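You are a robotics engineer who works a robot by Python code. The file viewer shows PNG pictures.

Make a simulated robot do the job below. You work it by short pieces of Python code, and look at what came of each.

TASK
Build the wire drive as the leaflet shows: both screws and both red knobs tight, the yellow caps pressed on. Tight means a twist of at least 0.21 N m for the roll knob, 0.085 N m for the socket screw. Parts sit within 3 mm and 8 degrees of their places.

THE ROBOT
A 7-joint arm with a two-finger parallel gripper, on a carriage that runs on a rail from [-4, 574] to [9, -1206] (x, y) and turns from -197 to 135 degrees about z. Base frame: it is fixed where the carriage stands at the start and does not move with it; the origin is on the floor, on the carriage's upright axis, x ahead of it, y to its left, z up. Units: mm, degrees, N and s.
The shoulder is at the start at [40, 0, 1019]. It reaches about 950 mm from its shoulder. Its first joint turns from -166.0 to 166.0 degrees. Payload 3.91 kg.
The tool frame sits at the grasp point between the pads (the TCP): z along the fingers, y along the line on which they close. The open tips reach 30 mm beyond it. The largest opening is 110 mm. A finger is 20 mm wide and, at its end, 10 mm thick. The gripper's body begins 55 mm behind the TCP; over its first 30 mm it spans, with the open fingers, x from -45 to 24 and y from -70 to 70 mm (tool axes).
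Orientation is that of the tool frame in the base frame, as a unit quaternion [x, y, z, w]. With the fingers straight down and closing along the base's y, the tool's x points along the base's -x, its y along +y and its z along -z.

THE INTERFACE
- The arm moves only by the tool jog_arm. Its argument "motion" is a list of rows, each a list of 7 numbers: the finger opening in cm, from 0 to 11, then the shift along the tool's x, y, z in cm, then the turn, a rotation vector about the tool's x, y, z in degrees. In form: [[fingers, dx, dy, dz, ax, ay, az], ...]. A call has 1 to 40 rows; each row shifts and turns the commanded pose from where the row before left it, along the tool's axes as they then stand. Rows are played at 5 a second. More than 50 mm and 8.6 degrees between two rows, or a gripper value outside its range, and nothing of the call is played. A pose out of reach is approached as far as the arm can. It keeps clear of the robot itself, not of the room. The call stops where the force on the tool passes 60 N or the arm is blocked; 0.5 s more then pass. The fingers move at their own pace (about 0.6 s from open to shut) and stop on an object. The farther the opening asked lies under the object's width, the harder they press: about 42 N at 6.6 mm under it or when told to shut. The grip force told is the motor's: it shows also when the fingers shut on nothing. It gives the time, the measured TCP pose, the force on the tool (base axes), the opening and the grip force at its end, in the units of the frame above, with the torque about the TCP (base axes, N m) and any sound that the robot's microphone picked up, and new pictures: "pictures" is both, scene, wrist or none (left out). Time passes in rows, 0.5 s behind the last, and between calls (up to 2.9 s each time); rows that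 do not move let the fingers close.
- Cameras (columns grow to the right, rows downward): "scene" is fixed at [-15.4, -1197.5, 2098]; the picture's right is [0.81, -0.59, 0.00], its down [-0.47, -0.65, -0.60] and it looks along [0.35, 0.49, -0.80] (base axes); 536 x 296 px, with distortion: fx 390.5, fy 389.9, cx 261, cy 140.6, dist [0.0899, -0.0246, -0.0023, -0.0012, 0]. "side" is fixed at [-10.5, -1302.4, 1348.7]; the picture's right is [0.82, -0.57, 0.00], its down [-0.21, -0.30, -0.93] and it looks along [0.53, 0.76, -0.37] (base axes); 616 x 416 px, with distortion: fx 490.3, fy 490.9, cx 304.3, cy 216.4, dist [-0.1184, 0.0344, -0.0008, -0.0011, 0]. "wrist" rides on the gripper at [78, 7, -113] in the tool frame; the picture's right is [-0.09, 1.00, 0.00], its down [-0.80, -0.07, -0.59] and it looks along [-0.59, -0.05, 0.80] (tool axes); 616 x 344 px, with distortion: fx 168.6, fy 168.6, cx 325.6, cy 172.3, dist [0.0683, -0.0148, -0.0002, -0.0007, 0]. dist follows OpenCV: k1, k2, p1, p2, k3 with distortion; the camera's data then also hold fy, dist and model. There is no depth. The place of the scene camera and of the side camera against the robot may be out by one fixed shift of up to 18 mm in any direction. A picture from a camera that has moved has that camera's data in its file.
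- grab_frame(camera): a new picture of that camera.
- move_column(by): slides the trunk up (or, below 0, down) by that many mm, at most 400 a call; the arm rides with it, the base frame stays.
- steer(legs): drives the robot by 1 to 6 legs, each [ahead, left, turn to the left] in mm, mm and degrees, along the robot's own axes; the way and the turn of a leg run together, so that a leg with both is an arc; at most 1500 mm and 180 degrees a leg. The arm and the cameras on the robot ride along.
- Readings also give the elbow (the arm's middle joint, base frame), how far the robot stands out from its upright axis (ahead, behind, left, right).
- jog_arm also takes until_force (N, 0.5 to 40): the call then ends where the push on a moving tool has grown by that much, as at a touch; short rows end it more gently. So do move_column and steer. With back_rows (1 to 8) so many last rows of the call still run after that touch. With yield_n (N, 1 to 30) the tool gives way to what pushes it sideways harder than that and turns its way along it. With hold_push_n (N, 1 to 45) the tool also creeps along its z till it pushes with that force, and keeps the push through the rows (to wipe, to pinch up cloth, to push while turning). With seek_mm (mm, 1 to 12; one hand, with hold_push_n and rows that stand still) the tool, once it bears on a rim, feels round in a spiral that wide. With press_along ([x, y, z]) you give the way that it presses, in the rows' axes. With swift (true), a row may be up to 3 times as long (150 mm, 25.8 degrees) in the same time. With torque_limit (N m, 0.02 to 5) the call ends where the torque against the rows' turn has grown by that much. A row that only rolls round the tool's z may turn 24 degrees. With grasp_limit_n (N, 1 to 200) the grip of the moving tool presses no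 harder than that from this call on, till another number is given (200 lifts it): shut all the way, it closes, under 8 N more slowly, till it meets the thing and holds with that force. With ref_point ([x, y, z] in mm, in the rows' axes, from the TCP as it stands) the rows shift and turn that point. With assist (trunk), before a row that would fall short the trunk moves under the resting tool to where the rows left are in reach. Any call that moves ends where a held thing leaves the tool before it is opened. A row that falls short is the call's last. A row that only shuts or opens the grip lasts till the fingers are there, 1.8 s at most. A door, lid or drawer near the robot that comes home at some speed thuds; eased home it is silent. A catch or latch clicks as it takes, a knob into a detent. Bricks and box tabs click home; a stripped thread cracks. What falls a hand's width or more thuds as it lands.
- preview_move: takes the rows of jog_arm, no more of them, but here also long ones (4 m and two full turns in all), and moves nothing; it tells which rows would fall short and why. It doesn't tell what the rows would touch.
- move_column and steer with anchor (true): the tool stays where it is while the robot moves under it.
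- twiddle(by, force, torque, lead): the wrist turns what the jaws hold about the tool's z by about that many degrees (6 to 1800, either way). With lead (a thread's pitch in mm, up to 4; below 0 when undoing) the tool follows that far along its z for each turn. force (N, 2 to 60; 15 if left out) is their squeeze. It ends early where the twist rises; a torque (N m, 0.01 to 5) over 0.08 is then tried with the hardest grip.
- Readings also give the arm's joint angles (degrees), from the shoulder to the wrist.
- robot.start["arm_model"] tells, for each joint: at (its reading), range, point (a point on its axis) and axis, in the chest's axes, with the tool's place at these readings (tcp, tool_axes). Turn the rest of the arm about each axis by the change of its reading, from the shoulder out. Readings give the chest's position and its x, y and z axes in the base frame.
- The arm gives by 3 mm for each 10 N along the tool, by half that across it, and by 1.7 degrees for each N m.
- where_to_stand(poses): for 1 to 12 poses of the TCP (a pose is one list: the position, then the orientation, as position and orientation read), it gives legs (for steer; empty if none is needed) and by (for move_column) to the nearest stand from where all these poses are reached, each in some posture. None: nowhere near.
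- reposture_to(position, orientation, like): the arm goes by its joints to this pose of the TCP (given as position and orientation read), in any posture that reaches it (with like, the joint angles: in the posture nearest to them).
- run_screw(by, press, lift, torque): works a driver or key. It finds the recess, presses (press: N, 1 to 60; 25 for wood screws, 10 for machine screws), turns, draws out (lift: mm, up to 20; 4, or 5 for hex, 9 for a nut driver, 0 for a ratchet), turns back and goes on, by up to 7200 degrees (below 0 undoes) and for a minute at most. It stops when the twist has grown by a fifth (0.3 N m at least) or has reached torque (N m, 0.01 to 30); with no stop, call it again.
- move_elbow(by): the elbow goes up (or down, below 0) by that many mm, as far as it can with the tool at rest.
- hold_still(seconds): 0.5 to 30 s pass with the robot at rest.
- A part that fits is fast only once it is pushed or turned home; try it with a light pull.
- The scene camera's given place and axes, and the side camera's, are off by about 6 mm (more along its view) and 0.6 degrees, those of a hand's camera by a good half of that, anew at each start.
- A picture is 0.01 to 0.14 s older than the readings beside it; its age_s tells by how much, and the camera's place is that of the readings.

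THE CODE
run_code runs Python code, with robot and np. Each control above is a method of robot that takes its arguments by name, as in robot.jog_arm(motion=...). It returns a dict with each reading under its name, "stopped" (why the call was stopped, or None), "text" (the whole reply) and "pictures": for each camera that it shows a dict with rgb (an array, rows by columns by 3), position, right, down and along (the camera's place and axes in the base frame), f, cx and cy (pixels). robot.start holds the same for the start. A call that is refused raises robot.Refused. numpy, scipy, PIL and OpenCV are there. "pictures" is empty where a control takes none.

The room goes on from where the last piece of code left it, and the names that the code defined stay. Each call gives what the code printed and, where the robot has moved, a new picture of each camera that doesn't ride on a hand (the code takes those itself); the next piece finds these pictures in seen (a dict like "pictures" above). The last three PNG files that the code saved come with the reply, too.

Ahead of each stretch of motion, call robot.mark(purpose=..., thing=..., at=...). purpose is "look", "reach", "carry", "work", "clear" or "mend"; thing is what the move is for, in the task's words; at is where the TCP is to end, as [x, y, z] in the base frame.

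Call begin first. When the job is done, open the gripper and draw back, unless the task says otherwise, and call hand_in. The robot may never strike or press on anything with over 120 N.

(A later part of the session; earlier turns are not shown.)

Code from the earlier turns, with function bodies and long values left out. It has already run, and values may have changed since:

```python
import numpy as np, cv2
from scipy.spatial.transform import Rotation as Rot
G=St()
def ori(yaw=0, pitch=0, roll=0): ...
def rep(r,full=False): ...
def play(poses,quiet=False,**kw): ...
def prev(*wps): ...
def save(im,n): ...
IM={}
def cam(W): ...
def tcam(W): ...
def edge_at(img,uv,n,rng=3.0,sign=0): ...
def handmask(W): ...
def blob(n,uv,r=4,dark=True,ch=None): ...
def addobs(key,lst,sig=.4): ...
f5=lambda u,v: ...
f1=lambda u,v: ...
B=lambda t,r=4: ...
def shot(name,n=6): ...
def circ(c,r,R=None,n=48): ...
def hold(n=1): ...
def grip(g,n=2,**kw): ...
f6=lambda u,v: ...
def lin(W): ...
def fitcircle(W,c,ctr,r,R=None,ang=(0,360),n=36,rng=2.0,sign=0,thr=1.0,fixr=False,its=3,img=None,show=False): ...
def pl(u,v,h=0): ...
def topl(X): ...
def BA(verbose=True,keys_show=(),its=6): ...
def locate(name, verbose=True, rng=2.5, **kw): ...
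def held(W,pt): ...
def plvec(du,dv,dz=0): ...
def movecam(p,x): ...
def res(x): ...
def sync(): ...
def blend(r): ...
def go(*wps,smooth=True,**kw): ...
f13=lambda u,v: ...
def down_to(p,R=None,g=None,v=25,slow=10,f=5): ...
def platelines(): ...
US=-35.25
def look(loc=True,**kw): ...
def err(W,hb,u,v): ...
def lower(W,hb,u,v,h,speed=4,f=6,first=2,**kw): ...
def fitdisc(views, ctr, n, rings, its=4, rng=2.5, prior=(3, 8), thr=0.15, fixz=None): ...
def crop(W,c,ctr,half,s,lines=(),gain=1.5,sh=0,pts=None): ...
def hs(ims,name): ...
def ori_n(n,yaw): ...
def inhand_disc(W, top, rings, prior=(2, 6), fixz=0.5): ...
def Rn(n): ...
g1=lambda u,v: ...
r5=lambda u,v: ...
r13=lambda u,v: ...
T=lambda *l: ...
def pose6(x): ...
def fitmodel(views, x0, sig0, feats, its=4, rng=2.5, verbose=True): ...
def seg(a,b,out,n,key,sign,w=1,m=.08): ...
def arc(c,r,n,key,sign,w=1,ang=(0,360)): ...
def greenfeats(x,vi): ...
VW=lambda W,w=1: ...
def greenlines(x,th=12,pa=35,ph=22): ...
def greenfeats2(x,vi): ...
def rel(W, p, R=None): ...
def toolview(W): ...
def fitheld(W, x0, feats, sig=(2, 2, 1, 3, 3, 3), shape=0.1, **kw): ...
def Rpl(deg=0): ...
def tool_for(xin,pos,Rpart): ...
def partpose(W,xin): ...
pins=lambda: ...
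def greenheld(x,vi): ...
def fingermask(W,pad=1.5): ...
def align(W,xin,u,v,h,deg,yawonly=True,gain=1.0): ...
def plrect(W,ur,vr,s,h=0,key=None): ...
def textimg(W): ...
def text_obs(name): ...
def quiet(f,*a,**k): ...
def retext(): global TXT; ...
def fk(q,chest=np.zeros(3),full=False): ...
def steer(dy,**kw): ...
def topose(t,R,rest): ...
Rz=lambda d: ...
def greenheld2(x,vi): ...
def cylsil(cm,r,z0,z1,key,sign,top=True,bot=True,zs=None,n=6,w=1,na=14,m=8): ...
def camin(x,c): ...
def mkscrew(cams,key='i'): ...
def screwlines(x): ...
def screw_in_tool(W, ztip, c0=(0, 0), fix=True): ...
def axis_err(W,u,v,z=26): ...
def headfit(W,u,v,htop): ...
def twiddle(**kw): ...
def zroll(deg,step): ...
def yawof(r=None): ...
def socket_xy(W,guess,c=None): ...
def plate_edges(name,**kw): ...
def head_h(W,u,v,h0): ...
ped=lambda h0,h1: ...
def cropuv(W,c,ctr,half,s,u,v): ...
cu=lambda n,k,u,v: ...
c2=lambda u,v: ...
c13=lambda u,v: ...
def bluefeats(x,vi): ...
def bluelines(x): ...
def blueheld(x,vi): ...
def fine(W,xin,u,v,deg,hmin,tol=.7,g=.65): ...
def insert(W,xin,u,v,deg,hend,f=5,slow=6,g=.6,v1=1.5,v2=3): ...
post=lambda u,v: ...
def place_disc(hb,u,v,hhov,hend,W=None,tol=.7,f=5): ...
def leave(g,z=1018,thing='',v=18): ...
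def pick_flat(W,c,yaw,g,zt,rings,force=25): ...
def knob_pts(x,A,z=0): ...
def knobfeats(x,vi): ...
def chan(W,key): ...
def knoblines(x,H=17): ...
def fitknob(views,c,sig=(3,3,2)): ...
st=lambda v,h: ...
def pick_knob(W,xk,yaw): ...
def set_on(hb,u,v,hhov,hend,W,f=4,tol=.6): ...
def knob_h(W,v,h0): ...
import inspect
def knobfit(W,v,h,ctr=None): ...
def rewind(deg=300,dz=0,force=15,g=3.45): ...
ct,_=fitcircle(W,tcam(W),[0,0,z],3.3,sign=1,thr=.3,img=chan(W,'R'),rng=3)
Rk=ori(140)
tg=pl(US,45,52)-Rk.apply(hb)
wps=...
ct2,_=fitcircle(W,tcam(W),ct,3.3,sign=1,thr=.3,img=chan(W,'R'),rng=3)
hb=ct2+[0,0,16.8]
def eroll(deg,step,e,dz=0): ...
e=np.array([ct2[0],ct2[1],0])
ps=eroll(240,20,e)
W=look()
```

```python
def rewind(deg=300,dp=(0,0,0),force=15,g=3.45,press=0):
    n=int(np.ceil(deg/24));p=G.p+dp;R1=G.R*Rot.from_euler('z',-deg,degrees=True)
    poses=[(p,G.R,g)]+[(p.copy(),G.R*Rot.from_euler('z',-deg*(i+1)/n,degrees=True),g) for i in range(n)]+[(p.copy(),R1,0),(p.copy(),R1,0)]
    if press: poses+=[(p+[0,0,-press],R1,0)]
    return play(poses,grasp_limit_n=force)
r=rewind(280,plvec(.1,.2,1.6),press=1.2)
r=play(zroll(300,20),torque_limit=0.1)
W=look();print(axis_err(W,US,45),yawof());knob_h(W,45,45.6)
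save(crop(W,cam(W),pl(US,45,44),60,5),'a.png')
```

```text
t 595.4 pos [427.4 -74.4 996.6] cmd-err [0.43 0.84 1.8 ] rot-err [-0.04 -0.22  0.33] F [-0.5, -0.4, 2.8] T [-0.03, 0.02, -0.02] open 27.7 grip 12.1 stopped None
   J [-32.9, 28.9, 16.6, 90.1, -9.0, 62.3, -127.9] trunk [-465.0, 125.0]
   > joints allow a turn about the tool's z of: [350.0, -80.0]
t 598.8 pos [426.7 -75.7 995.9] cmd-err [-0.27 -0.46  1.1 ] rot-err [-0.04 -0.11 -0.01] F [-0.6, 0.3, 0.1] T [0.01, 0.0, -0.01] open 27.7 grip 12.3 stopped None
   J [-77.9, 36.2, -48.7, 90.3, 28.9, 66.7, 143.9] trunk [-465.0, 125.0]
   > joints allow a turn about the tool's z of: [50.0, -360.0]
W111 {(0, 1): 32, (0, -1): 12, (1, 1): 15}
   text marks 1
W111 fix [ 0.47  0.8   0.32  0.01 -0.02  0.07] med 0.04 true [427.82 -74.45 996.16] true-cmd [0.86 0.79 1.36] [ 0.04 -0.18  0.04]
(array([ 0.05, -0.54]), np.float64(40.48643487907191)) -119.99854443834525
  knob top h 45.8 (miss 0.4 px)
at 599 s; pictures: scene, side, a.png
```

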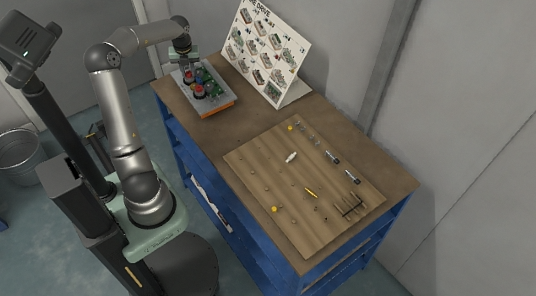

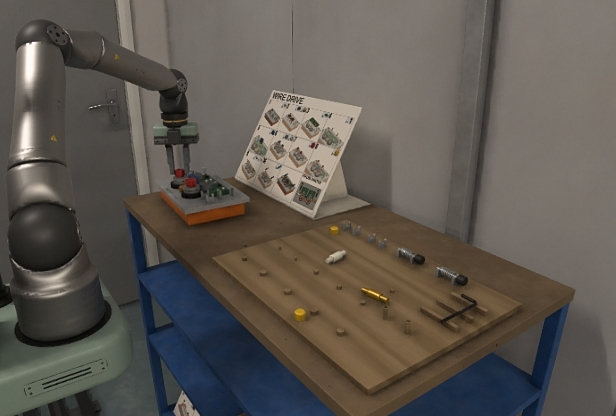

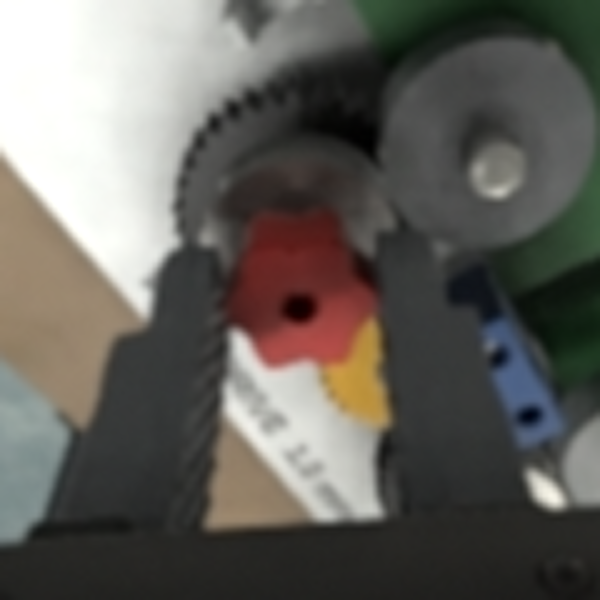

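```python
for k,(dz,st) in enumerate([(.3,20),(-.2,20),(-.4,15),(-.3,12)]):
    r=rewind(300,np.array([0,0,dz]))
    assert not r['stopped'] and 26<r['opening']<29
    y0=yawof();r=play(zroll(300,st),torque_limit=0.1)
    W=look();print(axis_err(W,US,45),yawof());h=knob_h(W,45,45-.8*k)
    if r['stopped']: break
save(crop(W,cam(W),pl(US,45,44),60,5),'a.png')
```

```text
t 603.4 pos [427.2 -75.7 996.4] cmd-err [ 0.23 -0.46  1.3 ] rot-err [-0.04  0.12  0.44] F [1.6, 2.2, 0.2] T [-0.03, -0.01, 0.0] open 27.7 grip 13.0 stopped None
   J [-34.0, 28.8, 14.8, 90.0, -7.9, 62.4, -128.8] trunk [-465.0, 125.0]
   > mean force: [1.99, 2.06, 0.25]
   > joints allow a turn about the tool's z of: [350.0, -80.0]
t 606.8 pos [427.  -75.3 995.6] cmd-err [ 0.03 -0.06  0.5 ] rot-err [-0.05  0.15 -0.01] F [1.0, 1.0, 0.4] T [0.01, 0.01, 0.02] open 27.7 grip 11.9 stopped None
   J [-77.4, 36.2, -48.1, 89.9, 28.7, 67.1, 144.1] trunk [-465.0, 125.0]
   > joints allow a turn about the tool's z of: [50.0, -360.0]
W112 {(0, 1): 32, (0, -1): 12, (1, 1): 16}
   text marks 1
W112 fix [ 0.12  0.34  0.37 -0.06  0.    0.2 ] med 0.04 true [428.12 -74.1  995.94] true-cmd [1.16 1.14 0.84] [-0.09  0.13  0.22]
(array([-0.09, -0.84]), np.float64(40.26419221126821)) -119.9985101621987
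  knob top h 45.1 (miss 0.4 px)
t 611.4 pos [426.6 -75.6 996. ] cmd-err [-0.37 -0.36  1.1 ] rot-err [-0.04  0.12  0.1 ] F [-2.2, -2.2, 0.0] T [0.0, 0.0, 0.01] open 27.7 grip 12.3 stopped None
   J [-33.8, 28.9, 15.2, 89.8, -8.0, 62.6, -128.5] trunk [-465.0, 125.0]
   > mean force: [-2.33, -2.2, 0.11]
   > joints allow a turn about the tool's z of: [350.0, -80.0]
t 614.8 pos [426.6 -75.1 996.5] cmd-err [-0.37  0.14  1.6 ] rot-err [-0.15  0.09  0.14] F [0.0, 0.3, -0.9] T [-0.06, 0.0, 0.03] open 27.7 grip 12.7 stopped None
   J [-77.6, 36.1, -48.3, 90.1, 28.7, 67.0, 143.8] trunk [-465.0, 125.0]
   > joints allow a turn about the tool's z of: [50.0, -360.0]
W113 {(0, 1): 32, (0, -1): 12, (1, 1): 15}
   text marks 1
W113 fix [ 0.45  0.15 -0.28 -0.02 -0.    0.14] med 0.06 true [427.72 -74.59 995.56] true-cmd [0.75 0.65 0.66] [-0.09  0.08  0.27]
(array([ 0.26, -0.33]), np.float64(39.88597698041906)) -119.8417493135914
  knob top h 44.0 (miss 0.5 px)
t 619.4 pos [426.8 -74.8 996.2] cmd-err [-0.17  0.44  1.7 ] rot-err [-0.15 -0.22  0.44] F [-0.3, 0.6, -0.1] T [-0.04, -0.01, -0.02] open 27.7 grip 12.2 stopped None
   J [-33.7, 28.9, 15.5, 90.2, -8.6, 62.1, -128.4] trunk [-465.0, 125.0]
   > mean force: [0.36, 0.03, 0.15]
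   > joints allow a turn about the tool's z of: [350.0, -80.0]
t 624.1 pos [427.6 -74.5 994.6] cmd-err [0.63 0.74 0.1 ] rot-err [0.   0.05 2.15] F [-0.5, 1.1, 0.3] T [-0.07, -0.05, -0.13] open 27.9 grip 12.0 stopped stopped in row 20: the torque grew by the amount asked; the commanded pose is now the measured one
   J [-77.0, 36.0, -47.4, 90.0, 28.3, 66.7, 142.1] trunk [-465.0, 125.0]
   > joints allow a turn about the tool's z of: [50.0, -360.0]
   > stopped in row 20: the torque grew by the amount asked; the commanded pose is now the measured one
W114 {(0, 1): 30, (0, -1): 11, (1, 1): 15}
   text marks 1
W114 fix [0.01 0.4  0.21 0.04 0.03 0.03] med 0.05 true [428.05 -74.11 995.04] true-cmd [0.45 0.39 0.44] [0.04 0.02 0.05]
(array([-0.04, -0.89]), np.float64(39.36548105625991)) -117.8365939019372
  knob top h 43.1 (miss 0.4 px)
at 624 s; pictures: scene, side, a.png
```

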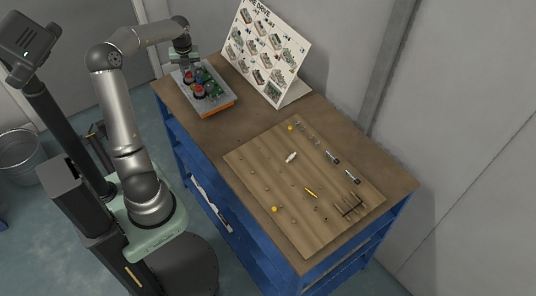

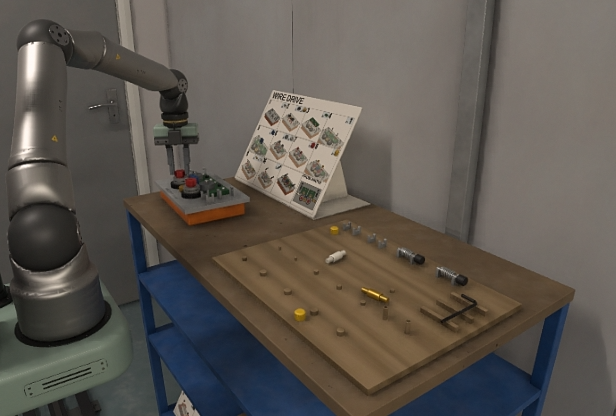

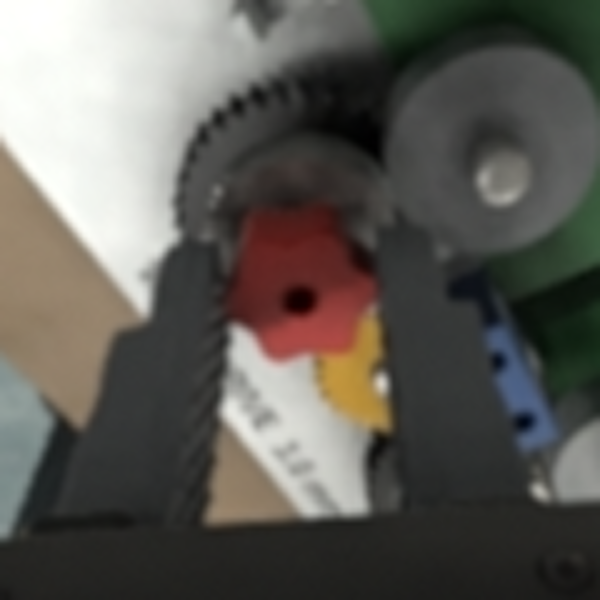

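```python
r=grip(0,3,grasp_limit_n=200);y0=yawof();T=r['wrist_torque'][2];step=18;tot=0
while tot<42:
    r=play(zroll(step,3),torque_limit=max(.1,0.42-min(T,0.3)));tot+=step;T=r['wrist_torque'][2];print('turned',y0-yawof(),'T',T)
    if r['stopped'] or T>=0.28: break
    step=float(np.clip((0.30-T)/0.007,4,12))
```

```text
t 624.9 pos [427.6 -74.5 994.6] cmd-err [0. 0. 0.] rot-err [ 0.  -0.   0.1] F [0.2, -0.7, 1.3] T [0.01, 0.09, -0.02] open 27.3 grip 42.3 stopped None
   J [-77.0, 36.0, -47.4, 90.0, 28.3, 66.7, 142.1] trunk [-465.0, 125.0]
   > mean force: [-0.42, -0.31, 0.11]
   > joints allow a turn about the tool's z of: [50.0, -360.0]
t 626.8 pos [427.7 -74.6 994.5] cmd-err [ 0.1 -0.1 -0.1] rot-err [-0.06  0.2   0.86] F [1.5, 0.7, 0.4] T [0.06, -0.05, 0.19] open 27.3 grip 41.8 stopped None
   J [-79.1, 37.3, -51.0, 90.0, 30.8, 67.7, 157.7] trunk [-465.0, 125.0]
   > joints allow a turn about the tool's z of: [30.0, -360.0]
turned 17.23323839326042 T 0.19
t 627.8 pos [427.8 -74.6 994.5] cmd-err [ 0.2 -0.1 -0.1] rot-err [ 0.18 -0.09  0.72] F [-2.0, -2.0, 2.1] T [-0.02, -0.03, 0.14] open 26.9 grip 39.8 stopped None
   J [-80.4, 38.4, -53.4, 90.1, 32.6, 68.2, 168.4] trunk [-465.0, 125.0]
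   > joints allow a turn about the tool's z of: [20.0, -360.0]
turned 29.37910842206935 T 0.14
t 629.7 pos [428.1 -74.7 994.5] cmd-err [ 0.5 -0.2 -0.1] rot-err [0.03 0.09 0.93] F [0.4, 0.1, 2.7] T [-0.02, -0.02, 0.41] open 26.6 grip 39.0 stopped None
   J [-87.0, 46.6, -68.3, 89.9, 44.6, 74.7, 172.1] trunk [-465.0, 125.0]
   > joints allow a turn about the tool's z of: [10.0, -360.0]
turned 41.17022824448938 T 0.41
at 630 s; pictures: scene, side
```

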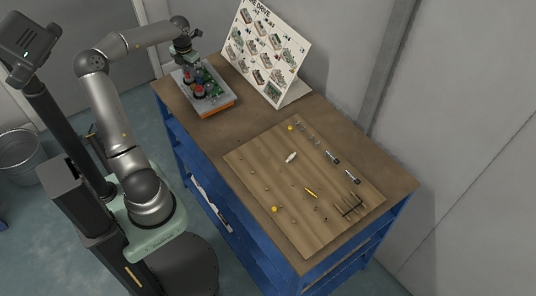

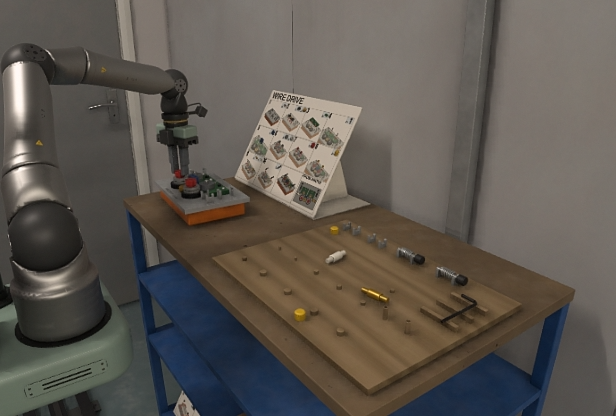

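```python
w0=leave(3.5,1025,'left red knob')
wps=[dict(p=[G.p[0],G.p[1],1020],v=14),dict(p=[500,-220,1035],R=ori(-110),g=3.0),dict(p=[622,-480,985],R=ori(-50),g=2.8),dict(p=[628.3,-494.7,948],R=ori(-45),v=20)]
prev(*wps)
robot.mark(purpose='reach',thing='first yellow cap',at=[628,-495,925])
r=go(*wps)
W=look(False);c=cam(W)
cc,rr=fitcircle(W,c,[628.3,-494.7,903],8.2,sign=-1,thr=.3,img=chan(W,'yel'),rng=4,ang=(-130,40))
hs([crop(W,c,cc,40,8,[circ(cc,rr)],gain=1.3),crop(W,c,cc,40,8,gain=1.3)],'a.png')
save(cv2.resize(W['rgb'],None,fx=2,fy=2,interpolation=cv2.INTER_CUBIC),'b.png')
```

```text
t 630.3 pos [428.5 -73.7 993.2] cmd-err [ 0.9  0.8 -1.4] rot-err [0.03 0.09 0.46] F [0.0, -0.9, 0.7] T [0.0, 0.01, 0.0] open 34.9 grip 0.1 stopped None
   J [-87.1, 46.7, -68.3, 90.0, 44.7, 74.6, 172.5] trunk [-465.0, 125.0]
   > mean force: [0.45, -0.12, 1.18]
   > joints allow a turn about the tool's z of: [10.0, -360.0]
20 every row is in reach
t 635.2 pos [ 629.9 -493.6  948. ] cmd-err [1.6 1.1 0. ] rot-err [0.13 0.32 0.33] F [0.2, 0.6, -0.4] T [0.0, -0.04, -0.01] open 27.6 grip 0.1 stopped None
   J [-22.3, 43.1, -41.0, 83.6, 29.7, 64.8, 21.5] trunk [-465.0, 125.0]
   > joints allow a turn about the tool's z of: [170.0, -250.0]
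circle [ 627.24 -495.19  903.  ] r 8.56 n 36 mad 0.12
at 635 s; pictures: scene, side, a.png, b.png
```

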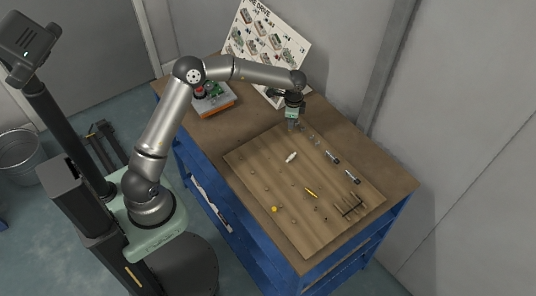

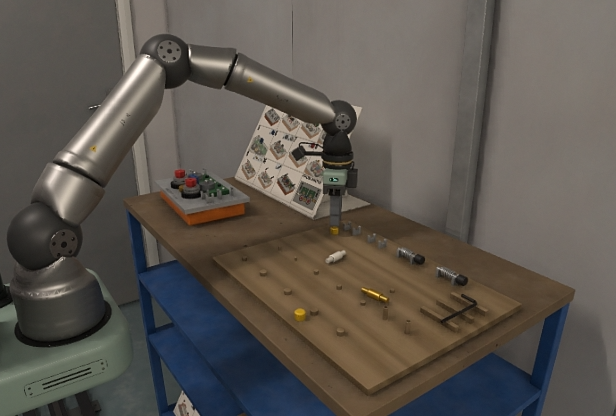

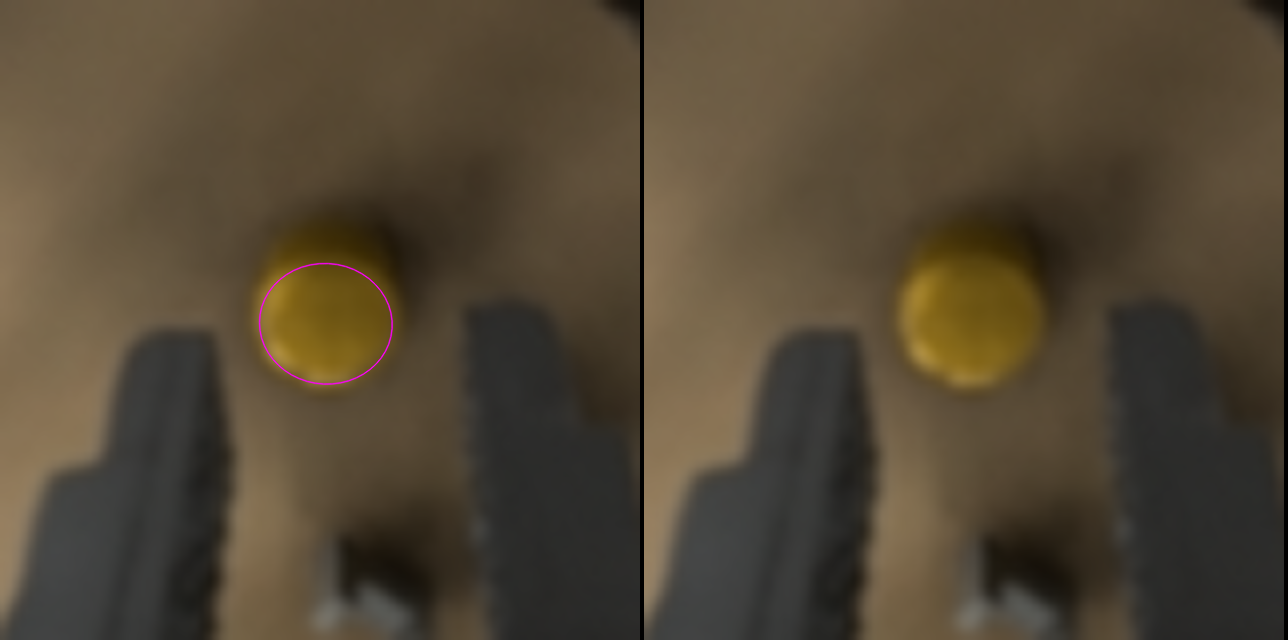

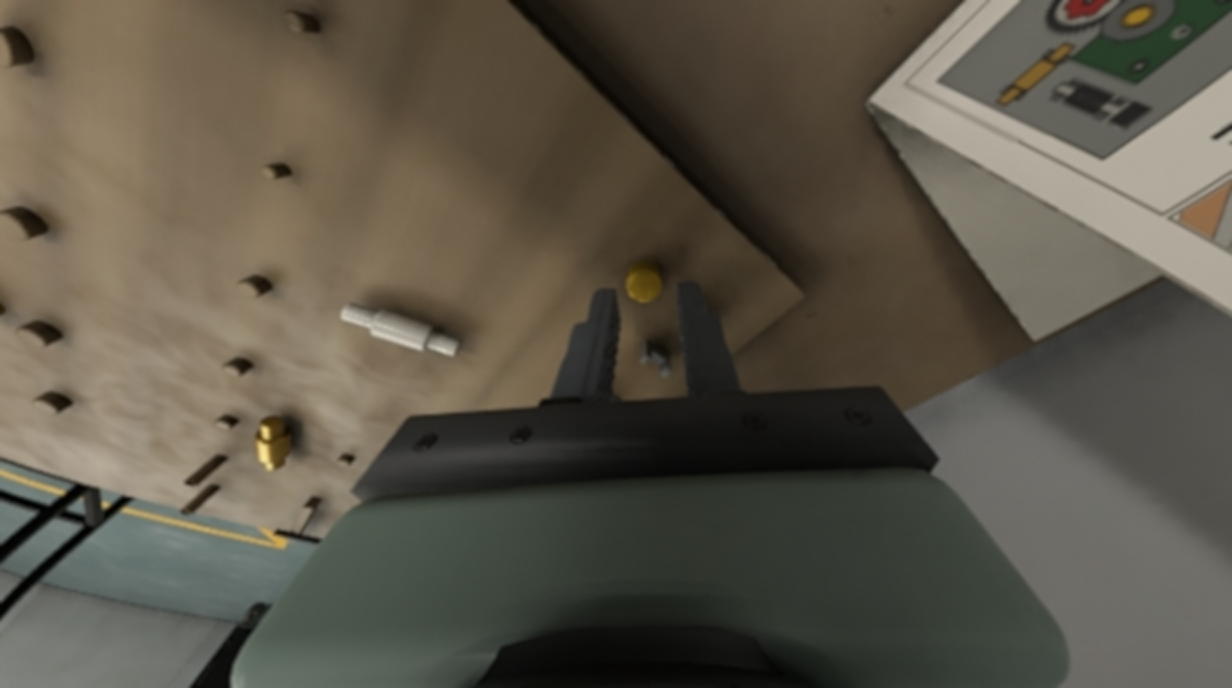

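```python
def capfeats_for(c,key='yel',sign=-1,bot=True):
    def f(x,vi):
        cm=camin(x,c[vi] if isinstance(c,list) else c);return cylsil(cm,x[6],0,x[7],key,sign,top=True,bot=bot,n=5,na=20)
    return f
xc=fitmodel([VW(W)],[627.2,-495.2,891.7,0,0,0,9.2,11.5],[3,3,.3,.1,.1,.1,.6,1.5],capfeats_for(c))
t,R=pose6(xc);save(crop(W,c,t,30,10,[circ(t,xc[6]),circ(t+[0,0,xc[7]],xc[6])],gain=1.8),'a.png')
p_,R_=rel(W,[xc[0],xc[1],924.7],ori(-45));p_=G.p+(p_-G.p)*[.8,.8,1]
r=down_to(p_,R_,v=11,slow=9,g=2.8);assert not r['stopped']
r=grip(0,3,grasp_limit_n=200);W=look(False);Wc1=W;print(W['P'])
save(crop(W,tcam(W),[0,0,26],30,10,gain=1.8),'b.png')
```

```text
fit [ 630.5  -499.17  891.71   -0.      0.     -0.      9.65    0.01] 
  sd [0.17 0.25 0.3  0.1  0.1  0.1  0.16 0.84] N 42 med 0.09
t 636.7 pos [ 630.7 -499.2  925.4] cmd-err [ 0.9  -0.85  0.86] rot-err [-0.15 -0.06  0.17] F [-0.8, 1.3, 0.8] T [0.0, -0.01, -0.01] open 27.6 grip 0.1 stopped None
   J [-21.6, 44.4, -40.1, 84.9, 30.6, 61.8, 20.9] trunk [-465.0, 125.0]
   > joints allow a turn about the tool's z of: [170.0, -250.0]
t 637.6 pos [ 630.7 -499.2  925.4] cmd-err [ 0.9  -0.85  0.86] rot-err [-0.15 -0.06  0.17] F [-0.6, -0.1, 0.2] T [0.01, 0.02, 0.05] open 16.9 grip 42.2 stopped None
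   J [-21.6, 44.4, -40.2, 84.9, 30.6, 61.8, 20.9] trunk [-465.0, 125.0]
   > mean force: [0.2, 0.0, 0.28]
   > joints allow a turn about the tool's z of: [170.0, -250.0]
[ 631.   -499.07  925.82]
at 638 s; pictures: scene, side, a.png, b.png
```

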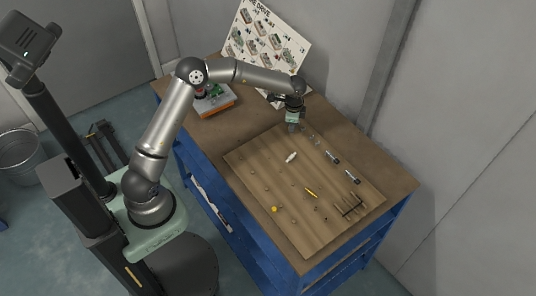

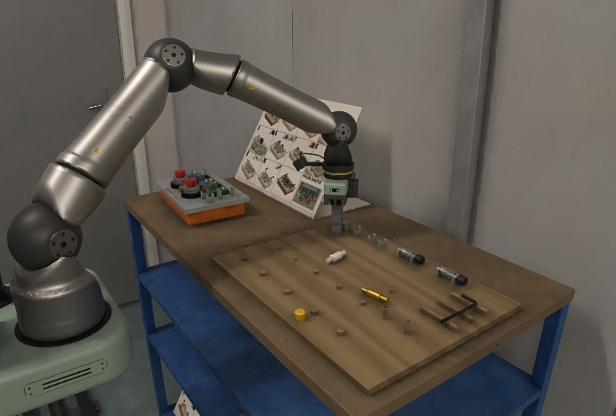

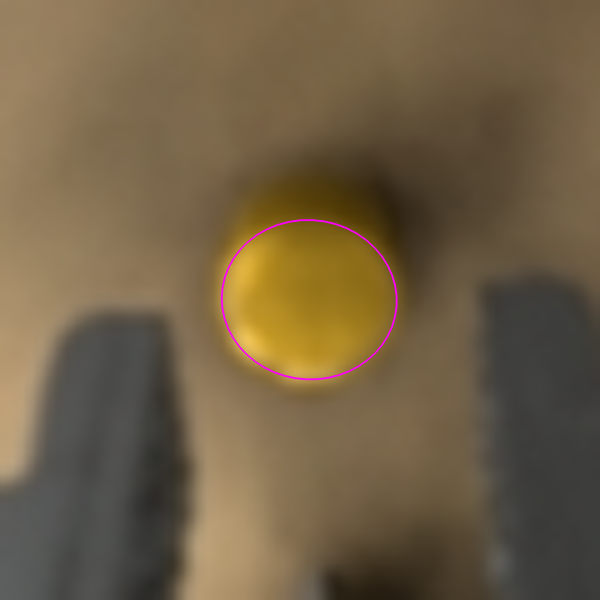

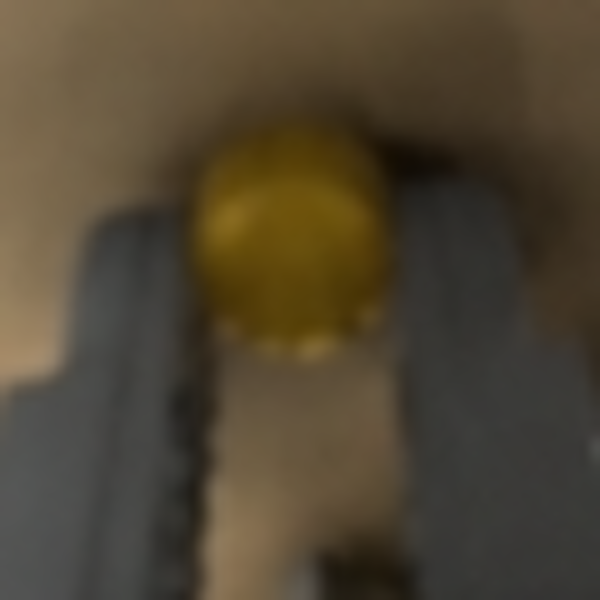

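```python
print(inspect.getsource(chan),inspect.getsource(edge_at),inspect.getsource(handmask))
names=list(IM.keys())[-14:];print(names)
ims=[]
for n in ['W104','W105']:
    ims.append(crop(IM[n],cam(IM[n]),[369,-736,897],25,8,gain=1.3))
for n in ['W99','W111','W115','W116']:
    ims.append(crop(IM[n],cam(IM[n]),[627,-495.5,897],25,8,gain=1.5))
hs(ims[:3],'a.png');hs(ims[3:],'b.png')
```

```text
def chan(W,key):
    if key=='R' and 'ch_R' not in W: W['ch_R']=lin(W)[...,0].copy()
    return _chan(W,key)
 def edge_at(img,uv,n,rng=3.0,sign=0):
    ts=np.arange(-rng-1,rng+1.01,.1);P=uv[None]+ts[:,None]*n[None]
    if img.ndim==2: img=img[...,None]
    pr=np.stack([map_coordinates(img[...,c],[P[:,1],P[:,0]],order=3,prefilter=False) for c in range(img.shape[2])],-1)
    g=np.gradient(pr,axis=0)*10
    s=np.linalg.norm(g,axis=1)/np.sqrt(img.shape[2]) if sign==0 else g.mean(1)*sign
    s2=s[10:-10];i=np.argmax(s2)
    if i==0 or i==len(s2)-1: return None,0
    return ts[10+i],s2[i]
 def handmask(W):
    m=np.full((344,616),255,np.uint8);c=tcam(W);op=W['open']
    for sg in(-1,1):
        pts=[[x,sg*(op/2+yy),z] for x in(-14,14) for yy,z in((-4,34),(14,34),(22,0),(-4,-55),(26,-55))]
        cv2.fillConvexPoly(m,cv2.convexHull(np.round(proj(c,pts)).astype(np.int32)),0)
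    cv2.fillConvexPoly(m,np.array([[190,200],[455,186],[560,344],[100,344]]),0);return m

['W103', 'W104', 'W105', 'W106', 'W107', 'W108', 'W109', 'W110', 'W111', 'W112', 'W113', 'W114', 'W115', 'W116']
at 638 s; pictures: a.png, b.png
```

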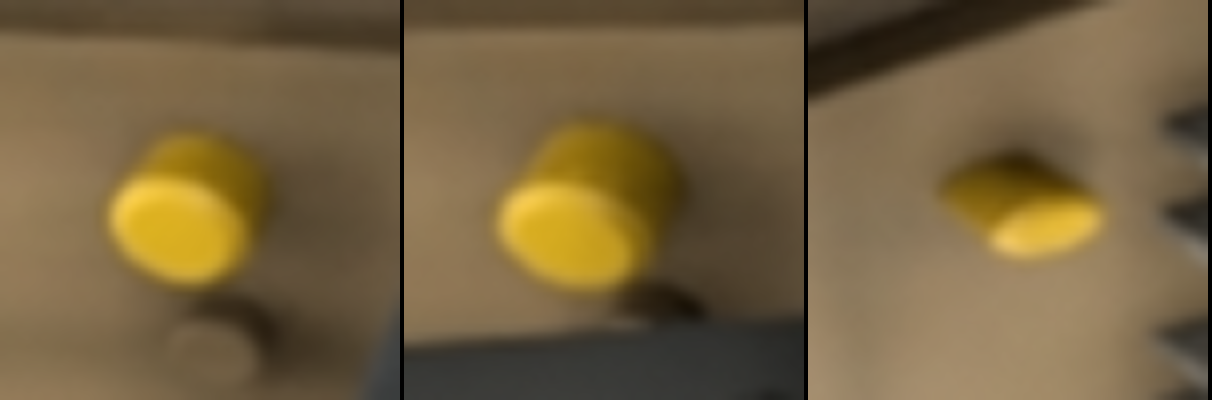

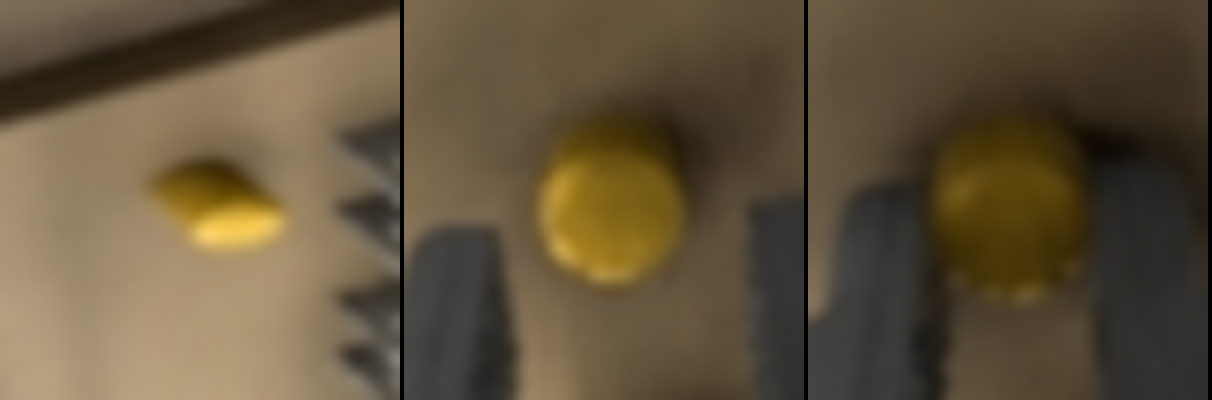

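```python
_chanR=chan
def chan(W,key):
    if key=='sat':
        if 'ch_sat' not in W:
            a=np.float32(W.get('acc',W['rgb']));W['ch_sat']=100*(a[...,0]+a[...,1]-2*a[...,2])/(a[...,0]+a[...,1]+20)
        return W['ch_sat']
    return _chanR(W,key)
def capf(cs,key='sat',sign=-1):
    def f(x,vi):
        cm=camin(x,cs[vi]);F=cylsil(cm,x[6],0,x[7],key,sign,top=False,bot=True,n=4,na=16,zs=(0,x[7]-1.5))
        az=np.degrees(np.arctan2(cm[1],cm[0]));F.append(arc([0,0,x[7]-.45],x[6]-.45,20,key,sign,1,ang=(az+100,az+260)));return F
    return f
def caplines(x):
    t,R=pose6(x);return [t+R.apply(circ([0,0,0],x[6])),t+R.apply(circ([0,0,x[7]-.45],x[6]-.45))]
vs=[IM['W104'],IM['W105']]
xc2=fitmodel([(w,cam(w),1,None) for w in vs],[369,-736,891.7,0,0,0,9.2,12],[3,3,.5,.1,.1,.1,.6,1.5],capf([cam(w) for w in vs]),its=5)
vs2=[IM['W115'],IM['W116']]
xc1=fitmodel([(w,cam(w),1,None) for w in vs2],[627,-495.5,891.7,0,0,0,xc2[6],xc2[7]],[3,3,.5,.1,.1,.1,.3,.3],capf([cam(w) for w in vs2]),its=5)
hs([crop(w,cam(w),xc2[:3]+[0,0,6],22,8,caplines(xc2),gain=1.3) for w in vs]+[crop(w,cam(w),xc1[:3]+[0,0,6],22,8,caplines(xc1),gain=1.8) for w in vs2],'a.png')
W=IM['W116'];print('in tool',W['Rr'].inv().apply(xc1[:3]-W['P']))
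```

```text
fit [ 369.65 -737.33  891.51    0.     -0.      0.      9.39   13.49] 
  sd [0.46 0.29 0.51 0.1  0.1  0.1  0.17 0.41] N 83 med 0.24
fit [ 628.04 -496.43  891.68    0.      0.      0.     10.45    6.08] 
  sd [0.23 0.27 0.5  0.1  0.1  0.1  0.16 0.68] N 85 med 0.30
in tool [ 4.11 -0.24 34.12]
at 638 s; pictures: a.png
```

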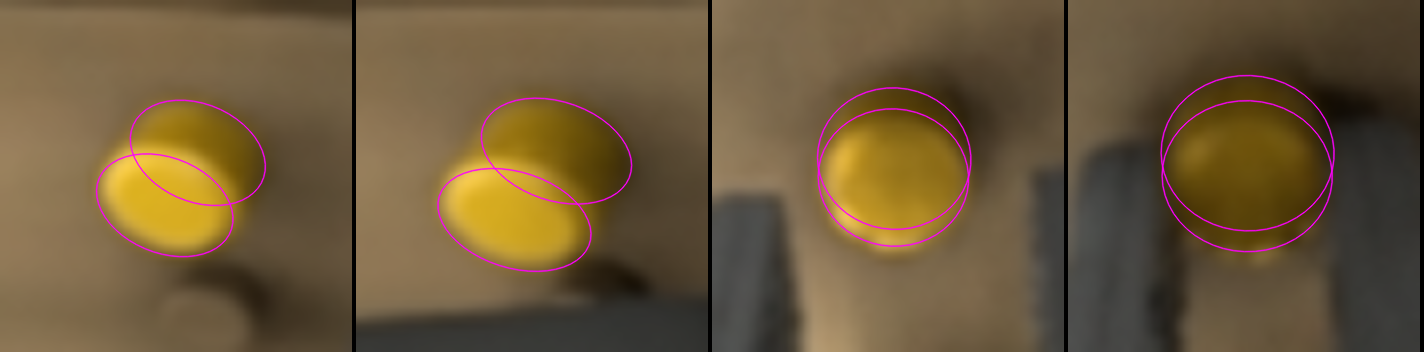

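```python
hb=np.array([5.2,-.1,34.1]);Rk=ori(-30);tg=pl(6,45,48)-Rk.apply(hb)
robot.mark(purpose='carry',thing='first yellow cap',at=[round(float(a)) for a in tg-[0,0,21]])
wps=[dict(p=G.p+[0,0,30],v=20),dict(p=[580,-400,1025],R=ori(-40)),dict(p=[tg[0]+10,tg[1]-35,1035],R=Rk),dict(p=tg,R=Rk,v=20)]
prev(*wps);r=go(*wps)
W=look();err(W,hb,6,45)
x0=np.r_[hb,180,0,0,9.3,11.6]
hs([crop(W,tcam(W),[5,0,28],25,12,gain=1.5),crop(W,tcam(W),[5,0,28],25,12,caplines(x0),gain=1.5)],'a.png')
save(cv2.resize(W['rgb'],None,fx=2,fy=2,interpolation=cv2.INTER_CUBIC),'b.png')
```

```text
17 every row is in reach
t 641.8 pos [ 473.8  -78.3 1011.9] cmd-err [0.2  1.64 0.12] rot-err [-0.06 -0.22 -0.02] F [-0.4, 0.5, 0.2] T [0.0, -0.02, 0.02] open 16.9 grip 41.9 stopped None
   J [-65.4, 36.5, -37.6, 81.3, 22.5, 69.8, 56.4] trunk [-465.0, 125.0]
   > joints allow a turn about the tool's z of: [140.0, -280.0]
W117 {(0, 1): 9, (0, -1): 34, (1, 1): 22, (1, -1): 15}
   text marks 5
W117 fix [ 0.24  0.25 -0.14 -0.07 -0.05  0.08] med 0.06 true [ 474.21  -78.52 1012.  ] true-cmd [0.54 0.88 0.18] [-0.12 -0.18  0.01]
  held pt in plate frame [ 6.68 46.39 48.19] off [0.68 1.39]
at 642 s; pictures: scene, side, a.png, b.png
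```

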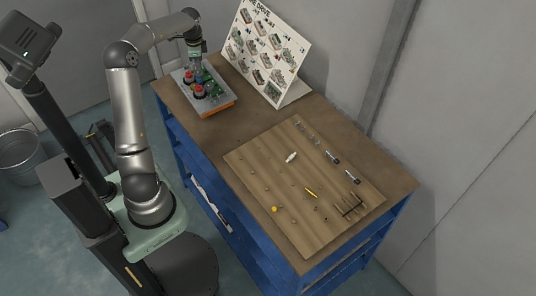

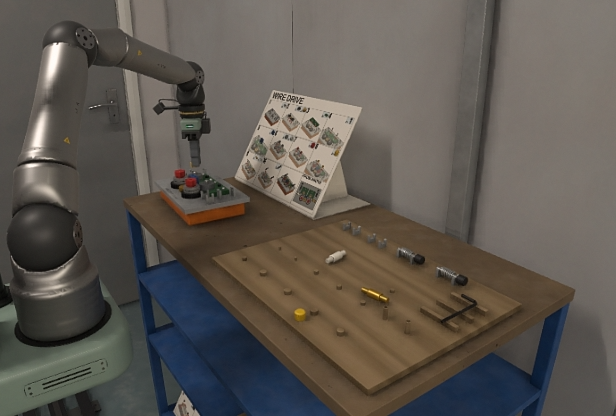

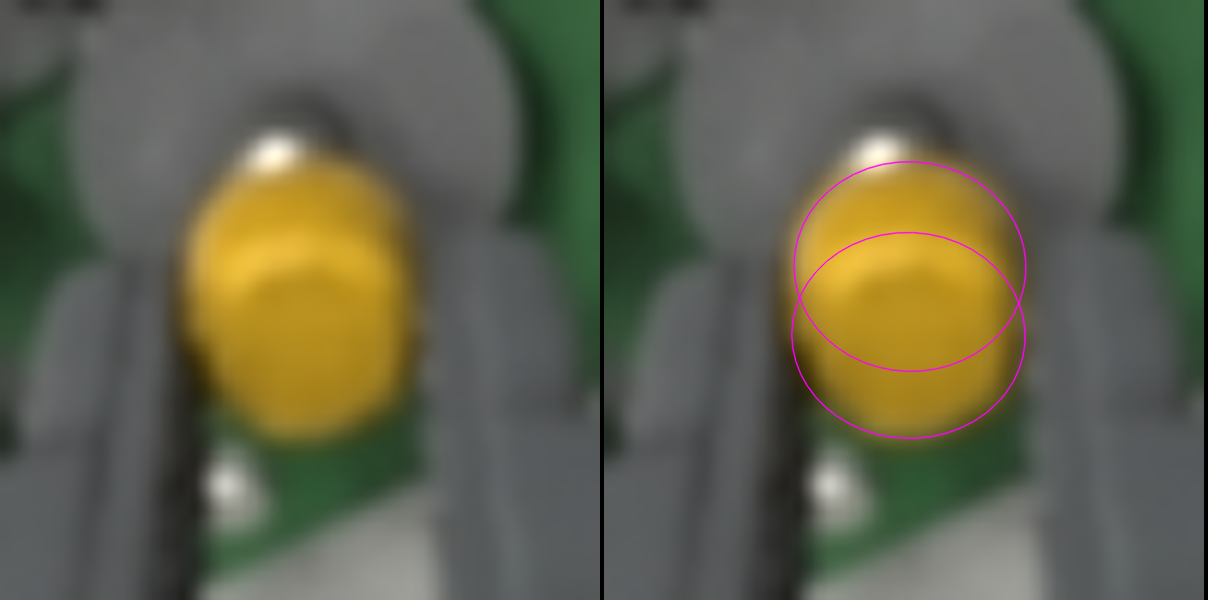

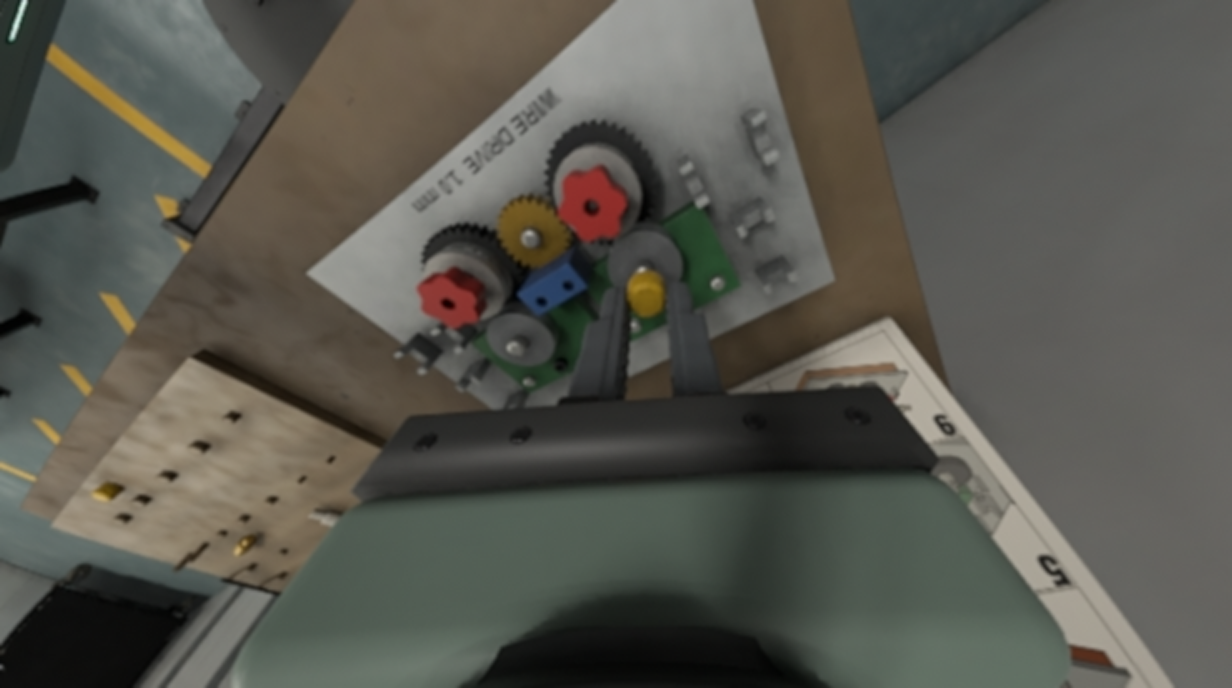

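```python
hb=np.array([5.3,-.1,34.1])
W,r=set_on(hb,6,45,37,26,W,f=5)
hs([crop(W,tcam(W),[5,0,28],35,9,gain=1.5),crop(W,tcam(W),[5,0,28],35,9,caplines(x0),gain=1.5)],'a.png')
```

```text
held pt in plate frame [ 6.59 46.43 48.19] off [0.59 1.43]
t 642.9 pos [ 473.8  -80.  1002.3] cmd-err [0.67 0.51 0.18] rot-err [-0.04 -0.15 -0.01] F [0.1, -0.5, -0.2] T [0.0, 0.01, 0.0] open 16.9 grip 42.3 stopped None
   J [-65.3, 36.9, -37.3, 82.3, 22.8, 68.5, 56.0] trunk [-465.0, 125.0]
   > joints allow a turn about the tool's z of: [140.0, -280.0]
W118 {(0, 1): 9, (0, -1): 33, (1, 1): 22, (1, -1): 13}
   text marks 5
W118 fix [ 0.41  0.27 -0.49 -0.08 -0.06  0.06] med 0.05 true [ 474.36  -79.52 1001.8 ] true-cmd [ 1.23  0.99 -0.32] [-0.16 -0.21  0.03]
  held pt in plate frame [ 6.81 45.41 37.99] off [0.81 0.41]
t 643.5 pos [ 473.5  -81.  1000. ] cmd-err [ 0.91 -0.26 -0.62] rot-err [-0.04 -0.15 -0.01] F [-0.6, 0.7, 0.7] T [-0.04, 0.02, 0.03] open 16.9 grip 41.9 stopped None
   J [-65.3, 36.8, -37.2, 82.7, 22.8, 68.1, 55.9] trunk [-465.0, 125.0]
   > joints allow a turn about the tool's z of: [140.0, -280.0]
W119 {(0, 1): 9, (0, -1): 33, (1, 1): 22, (1, -1): 14}
   text marks 5
W119 fix [ 0.75 -0.13  0.25 -0.07 -0.07  0.07] med 0.06 true [ 473.82  -80.5  1000.31] true-cmd [ 1.24  0.25 -0.31] [-0.13 -0.21  0.04]
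  held pt in plate frame [ 6.34 44.42 36.5 ] off [ 0.34 -0.58]
t 645.4 pos [472.3 -81.8 990.1] cmd-err [-0.11 -1.42 -0.02] rot-err [ 0.04 -0.29 -0.01] F [3.0, 2.3, 2.9] T [0.06, -0.05, 0.03] open 16.9 grip 41.7 stopped None
   J [-65.3, 37.1, -36.9, 83.7, 23.0, 66.6, 55.7] trunk [-465.0, 125.0]
   > joints allow a turn about the tool's z of: [140.0, -280.0]
   > heard: snap
W120 {(0, 1): 9, (0, -1): 33, (1, 1): 22, (1, -1): 11}
   text marks 5
W120 fix [ 0.7   0.85 -0.34 -0.1  -0.07  0.03] med 0.04 true [473.04 -80.54 991.09] true-cmd [ 0.63 -0.16  0.97] [-0.08 -0.37  0.03]
  held pt in plate frame [ 5.65 44.37 27.28] off [-0.35 -0.63]
at 645 s; pictures: scene, side, a.png
```

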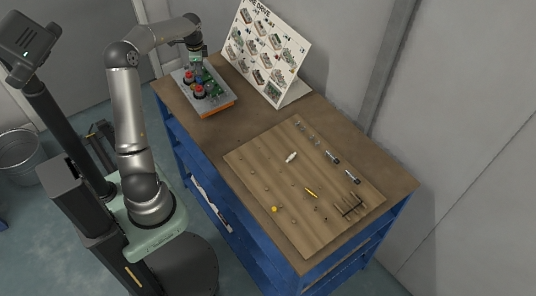

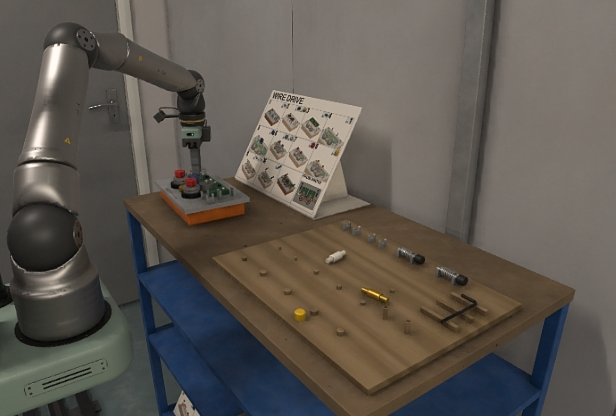

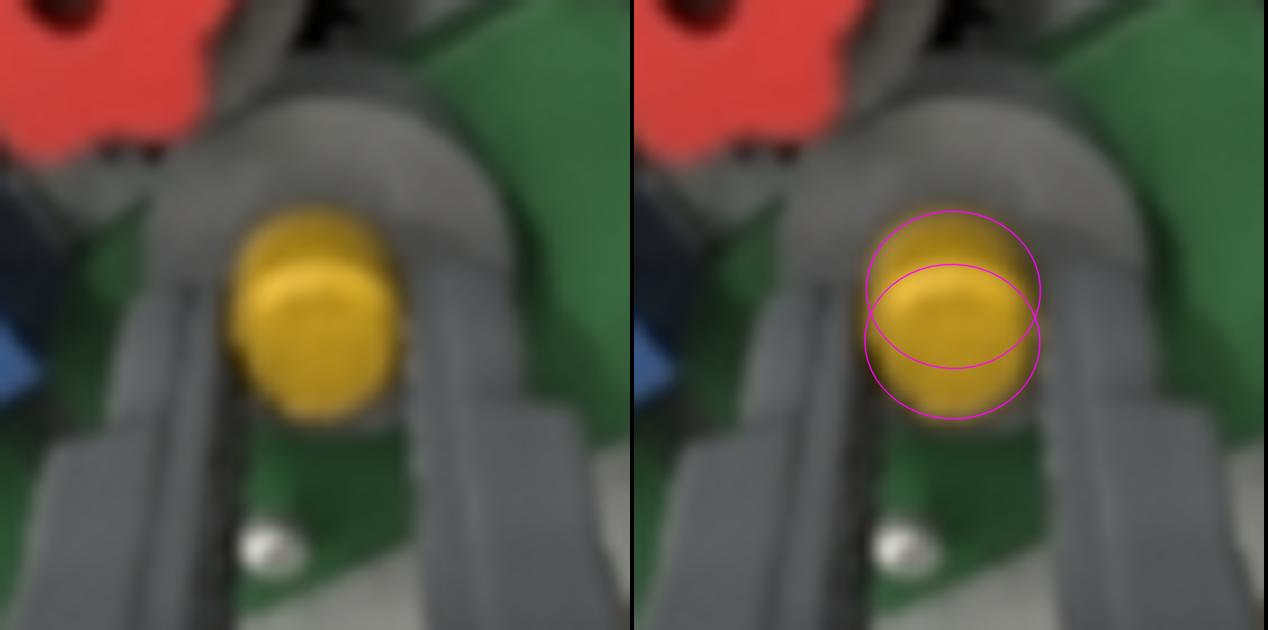

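```python
robot.mark(purpose='work',thing='first yellow cap',at=[round(float(a)) for a in G.p-[0,0,1]])
p0=G.p+[.4,.3,0];R0=G.R
r=play([(p0+[0,0,-1.2*(i+1)],R0,0) for i in range(5)],until_force=12)
W=look();err(W,hb,6,45)
hs([crop(W,tcam(W),[5,0,28],35,9,caplines(x0),gain=1.5)],'a.png')
```

```text
t 646.6 pos [474.8 -80.6 991.2] cmd-err [ 1.99 -0.52  7.08] rot-err [ 0.04 -0.29 -0.01] F [0.9, -1.1, 13.1] T [-0.01, 0.1, 0.0] open 16.9 grip 42.3 stopped None
   J [-65.2, 37.3, -36.8, 83.5, 23.1, 66.7, 55.7] trunk [-465.0, 125.0]
   > joints allow a turn about the tool's z of: [140.0, -280.0]
W121 {(0, 1): 9, (0, -1): 32, (1, 1): 21, (1, -1): 12}
   text marks 5
W121 fix [-1.   -0.06 -0.56 -0.05 -0.02  0.05] med 0.04 true [473.63 -80.32 990.39] true-cmd [ 0.82 -0.24  6.28] [-0.05 -0.34  0.03]
  held pt in plate frame [ 6.21 44.64 26.58] off [ 0.21 -0.36]
at 647 s; pictures: scene, side, a.png
```

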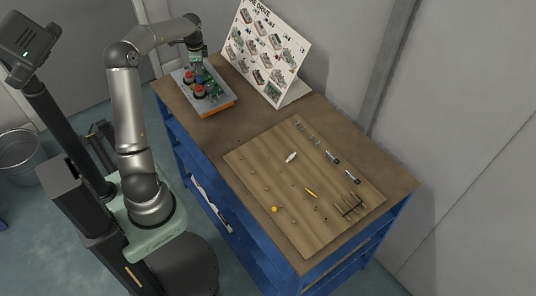

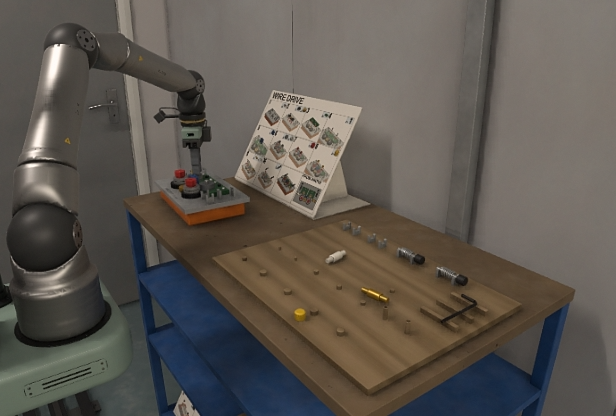

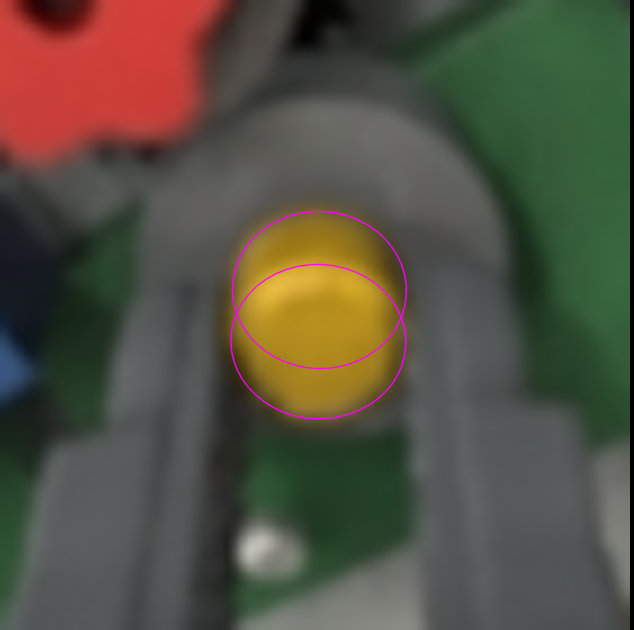

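```python
p0=G.p.copy();R0=G.R
r=play([(p0+[0,0,z],R0,0) for z in (2.5,5,6.5,7.3,7.3,7.3)])
W=look();err(W,hb,6,45)
```

```text
t 647.9 pos [474.9 -80.5 991.2] cmd-err [ 2.09 -0.42 -0.22] rot-err [-0.04 -0.15 -0.01] F [-0.2, -0.4, -2.9] T [-0.01, -0.03, -0.03] open 16.9 grip 42.2 stopped None
   J [-65.1, 37.3, -36.8, 83.4, 22.9, 66.9, 55.8] trunk [-465.0, 125.0]
   > mean force: [0.7, -0.15, -2.34]
   > joints allow a turn about the tool's z of: [140.0, -280.0]
W122 {(0, 1): 9, (0, -1): 32, (1, 1): 21, (1, -1): 12}
   text marks 5
W122 fix [-0.6   0.09 -0.59 -0.11 -0.03  0.06] med 0.05 true [473.72 -80.23 990.41] true-cmd [ 0.91 -0.15 -1.  ] [-0.2  -0.2   0.03]
  held pt in plate frame [ 6.21 44.64 26.61] off [ 0.21 -0.36]
at 648 s; pictures: scene, side
```

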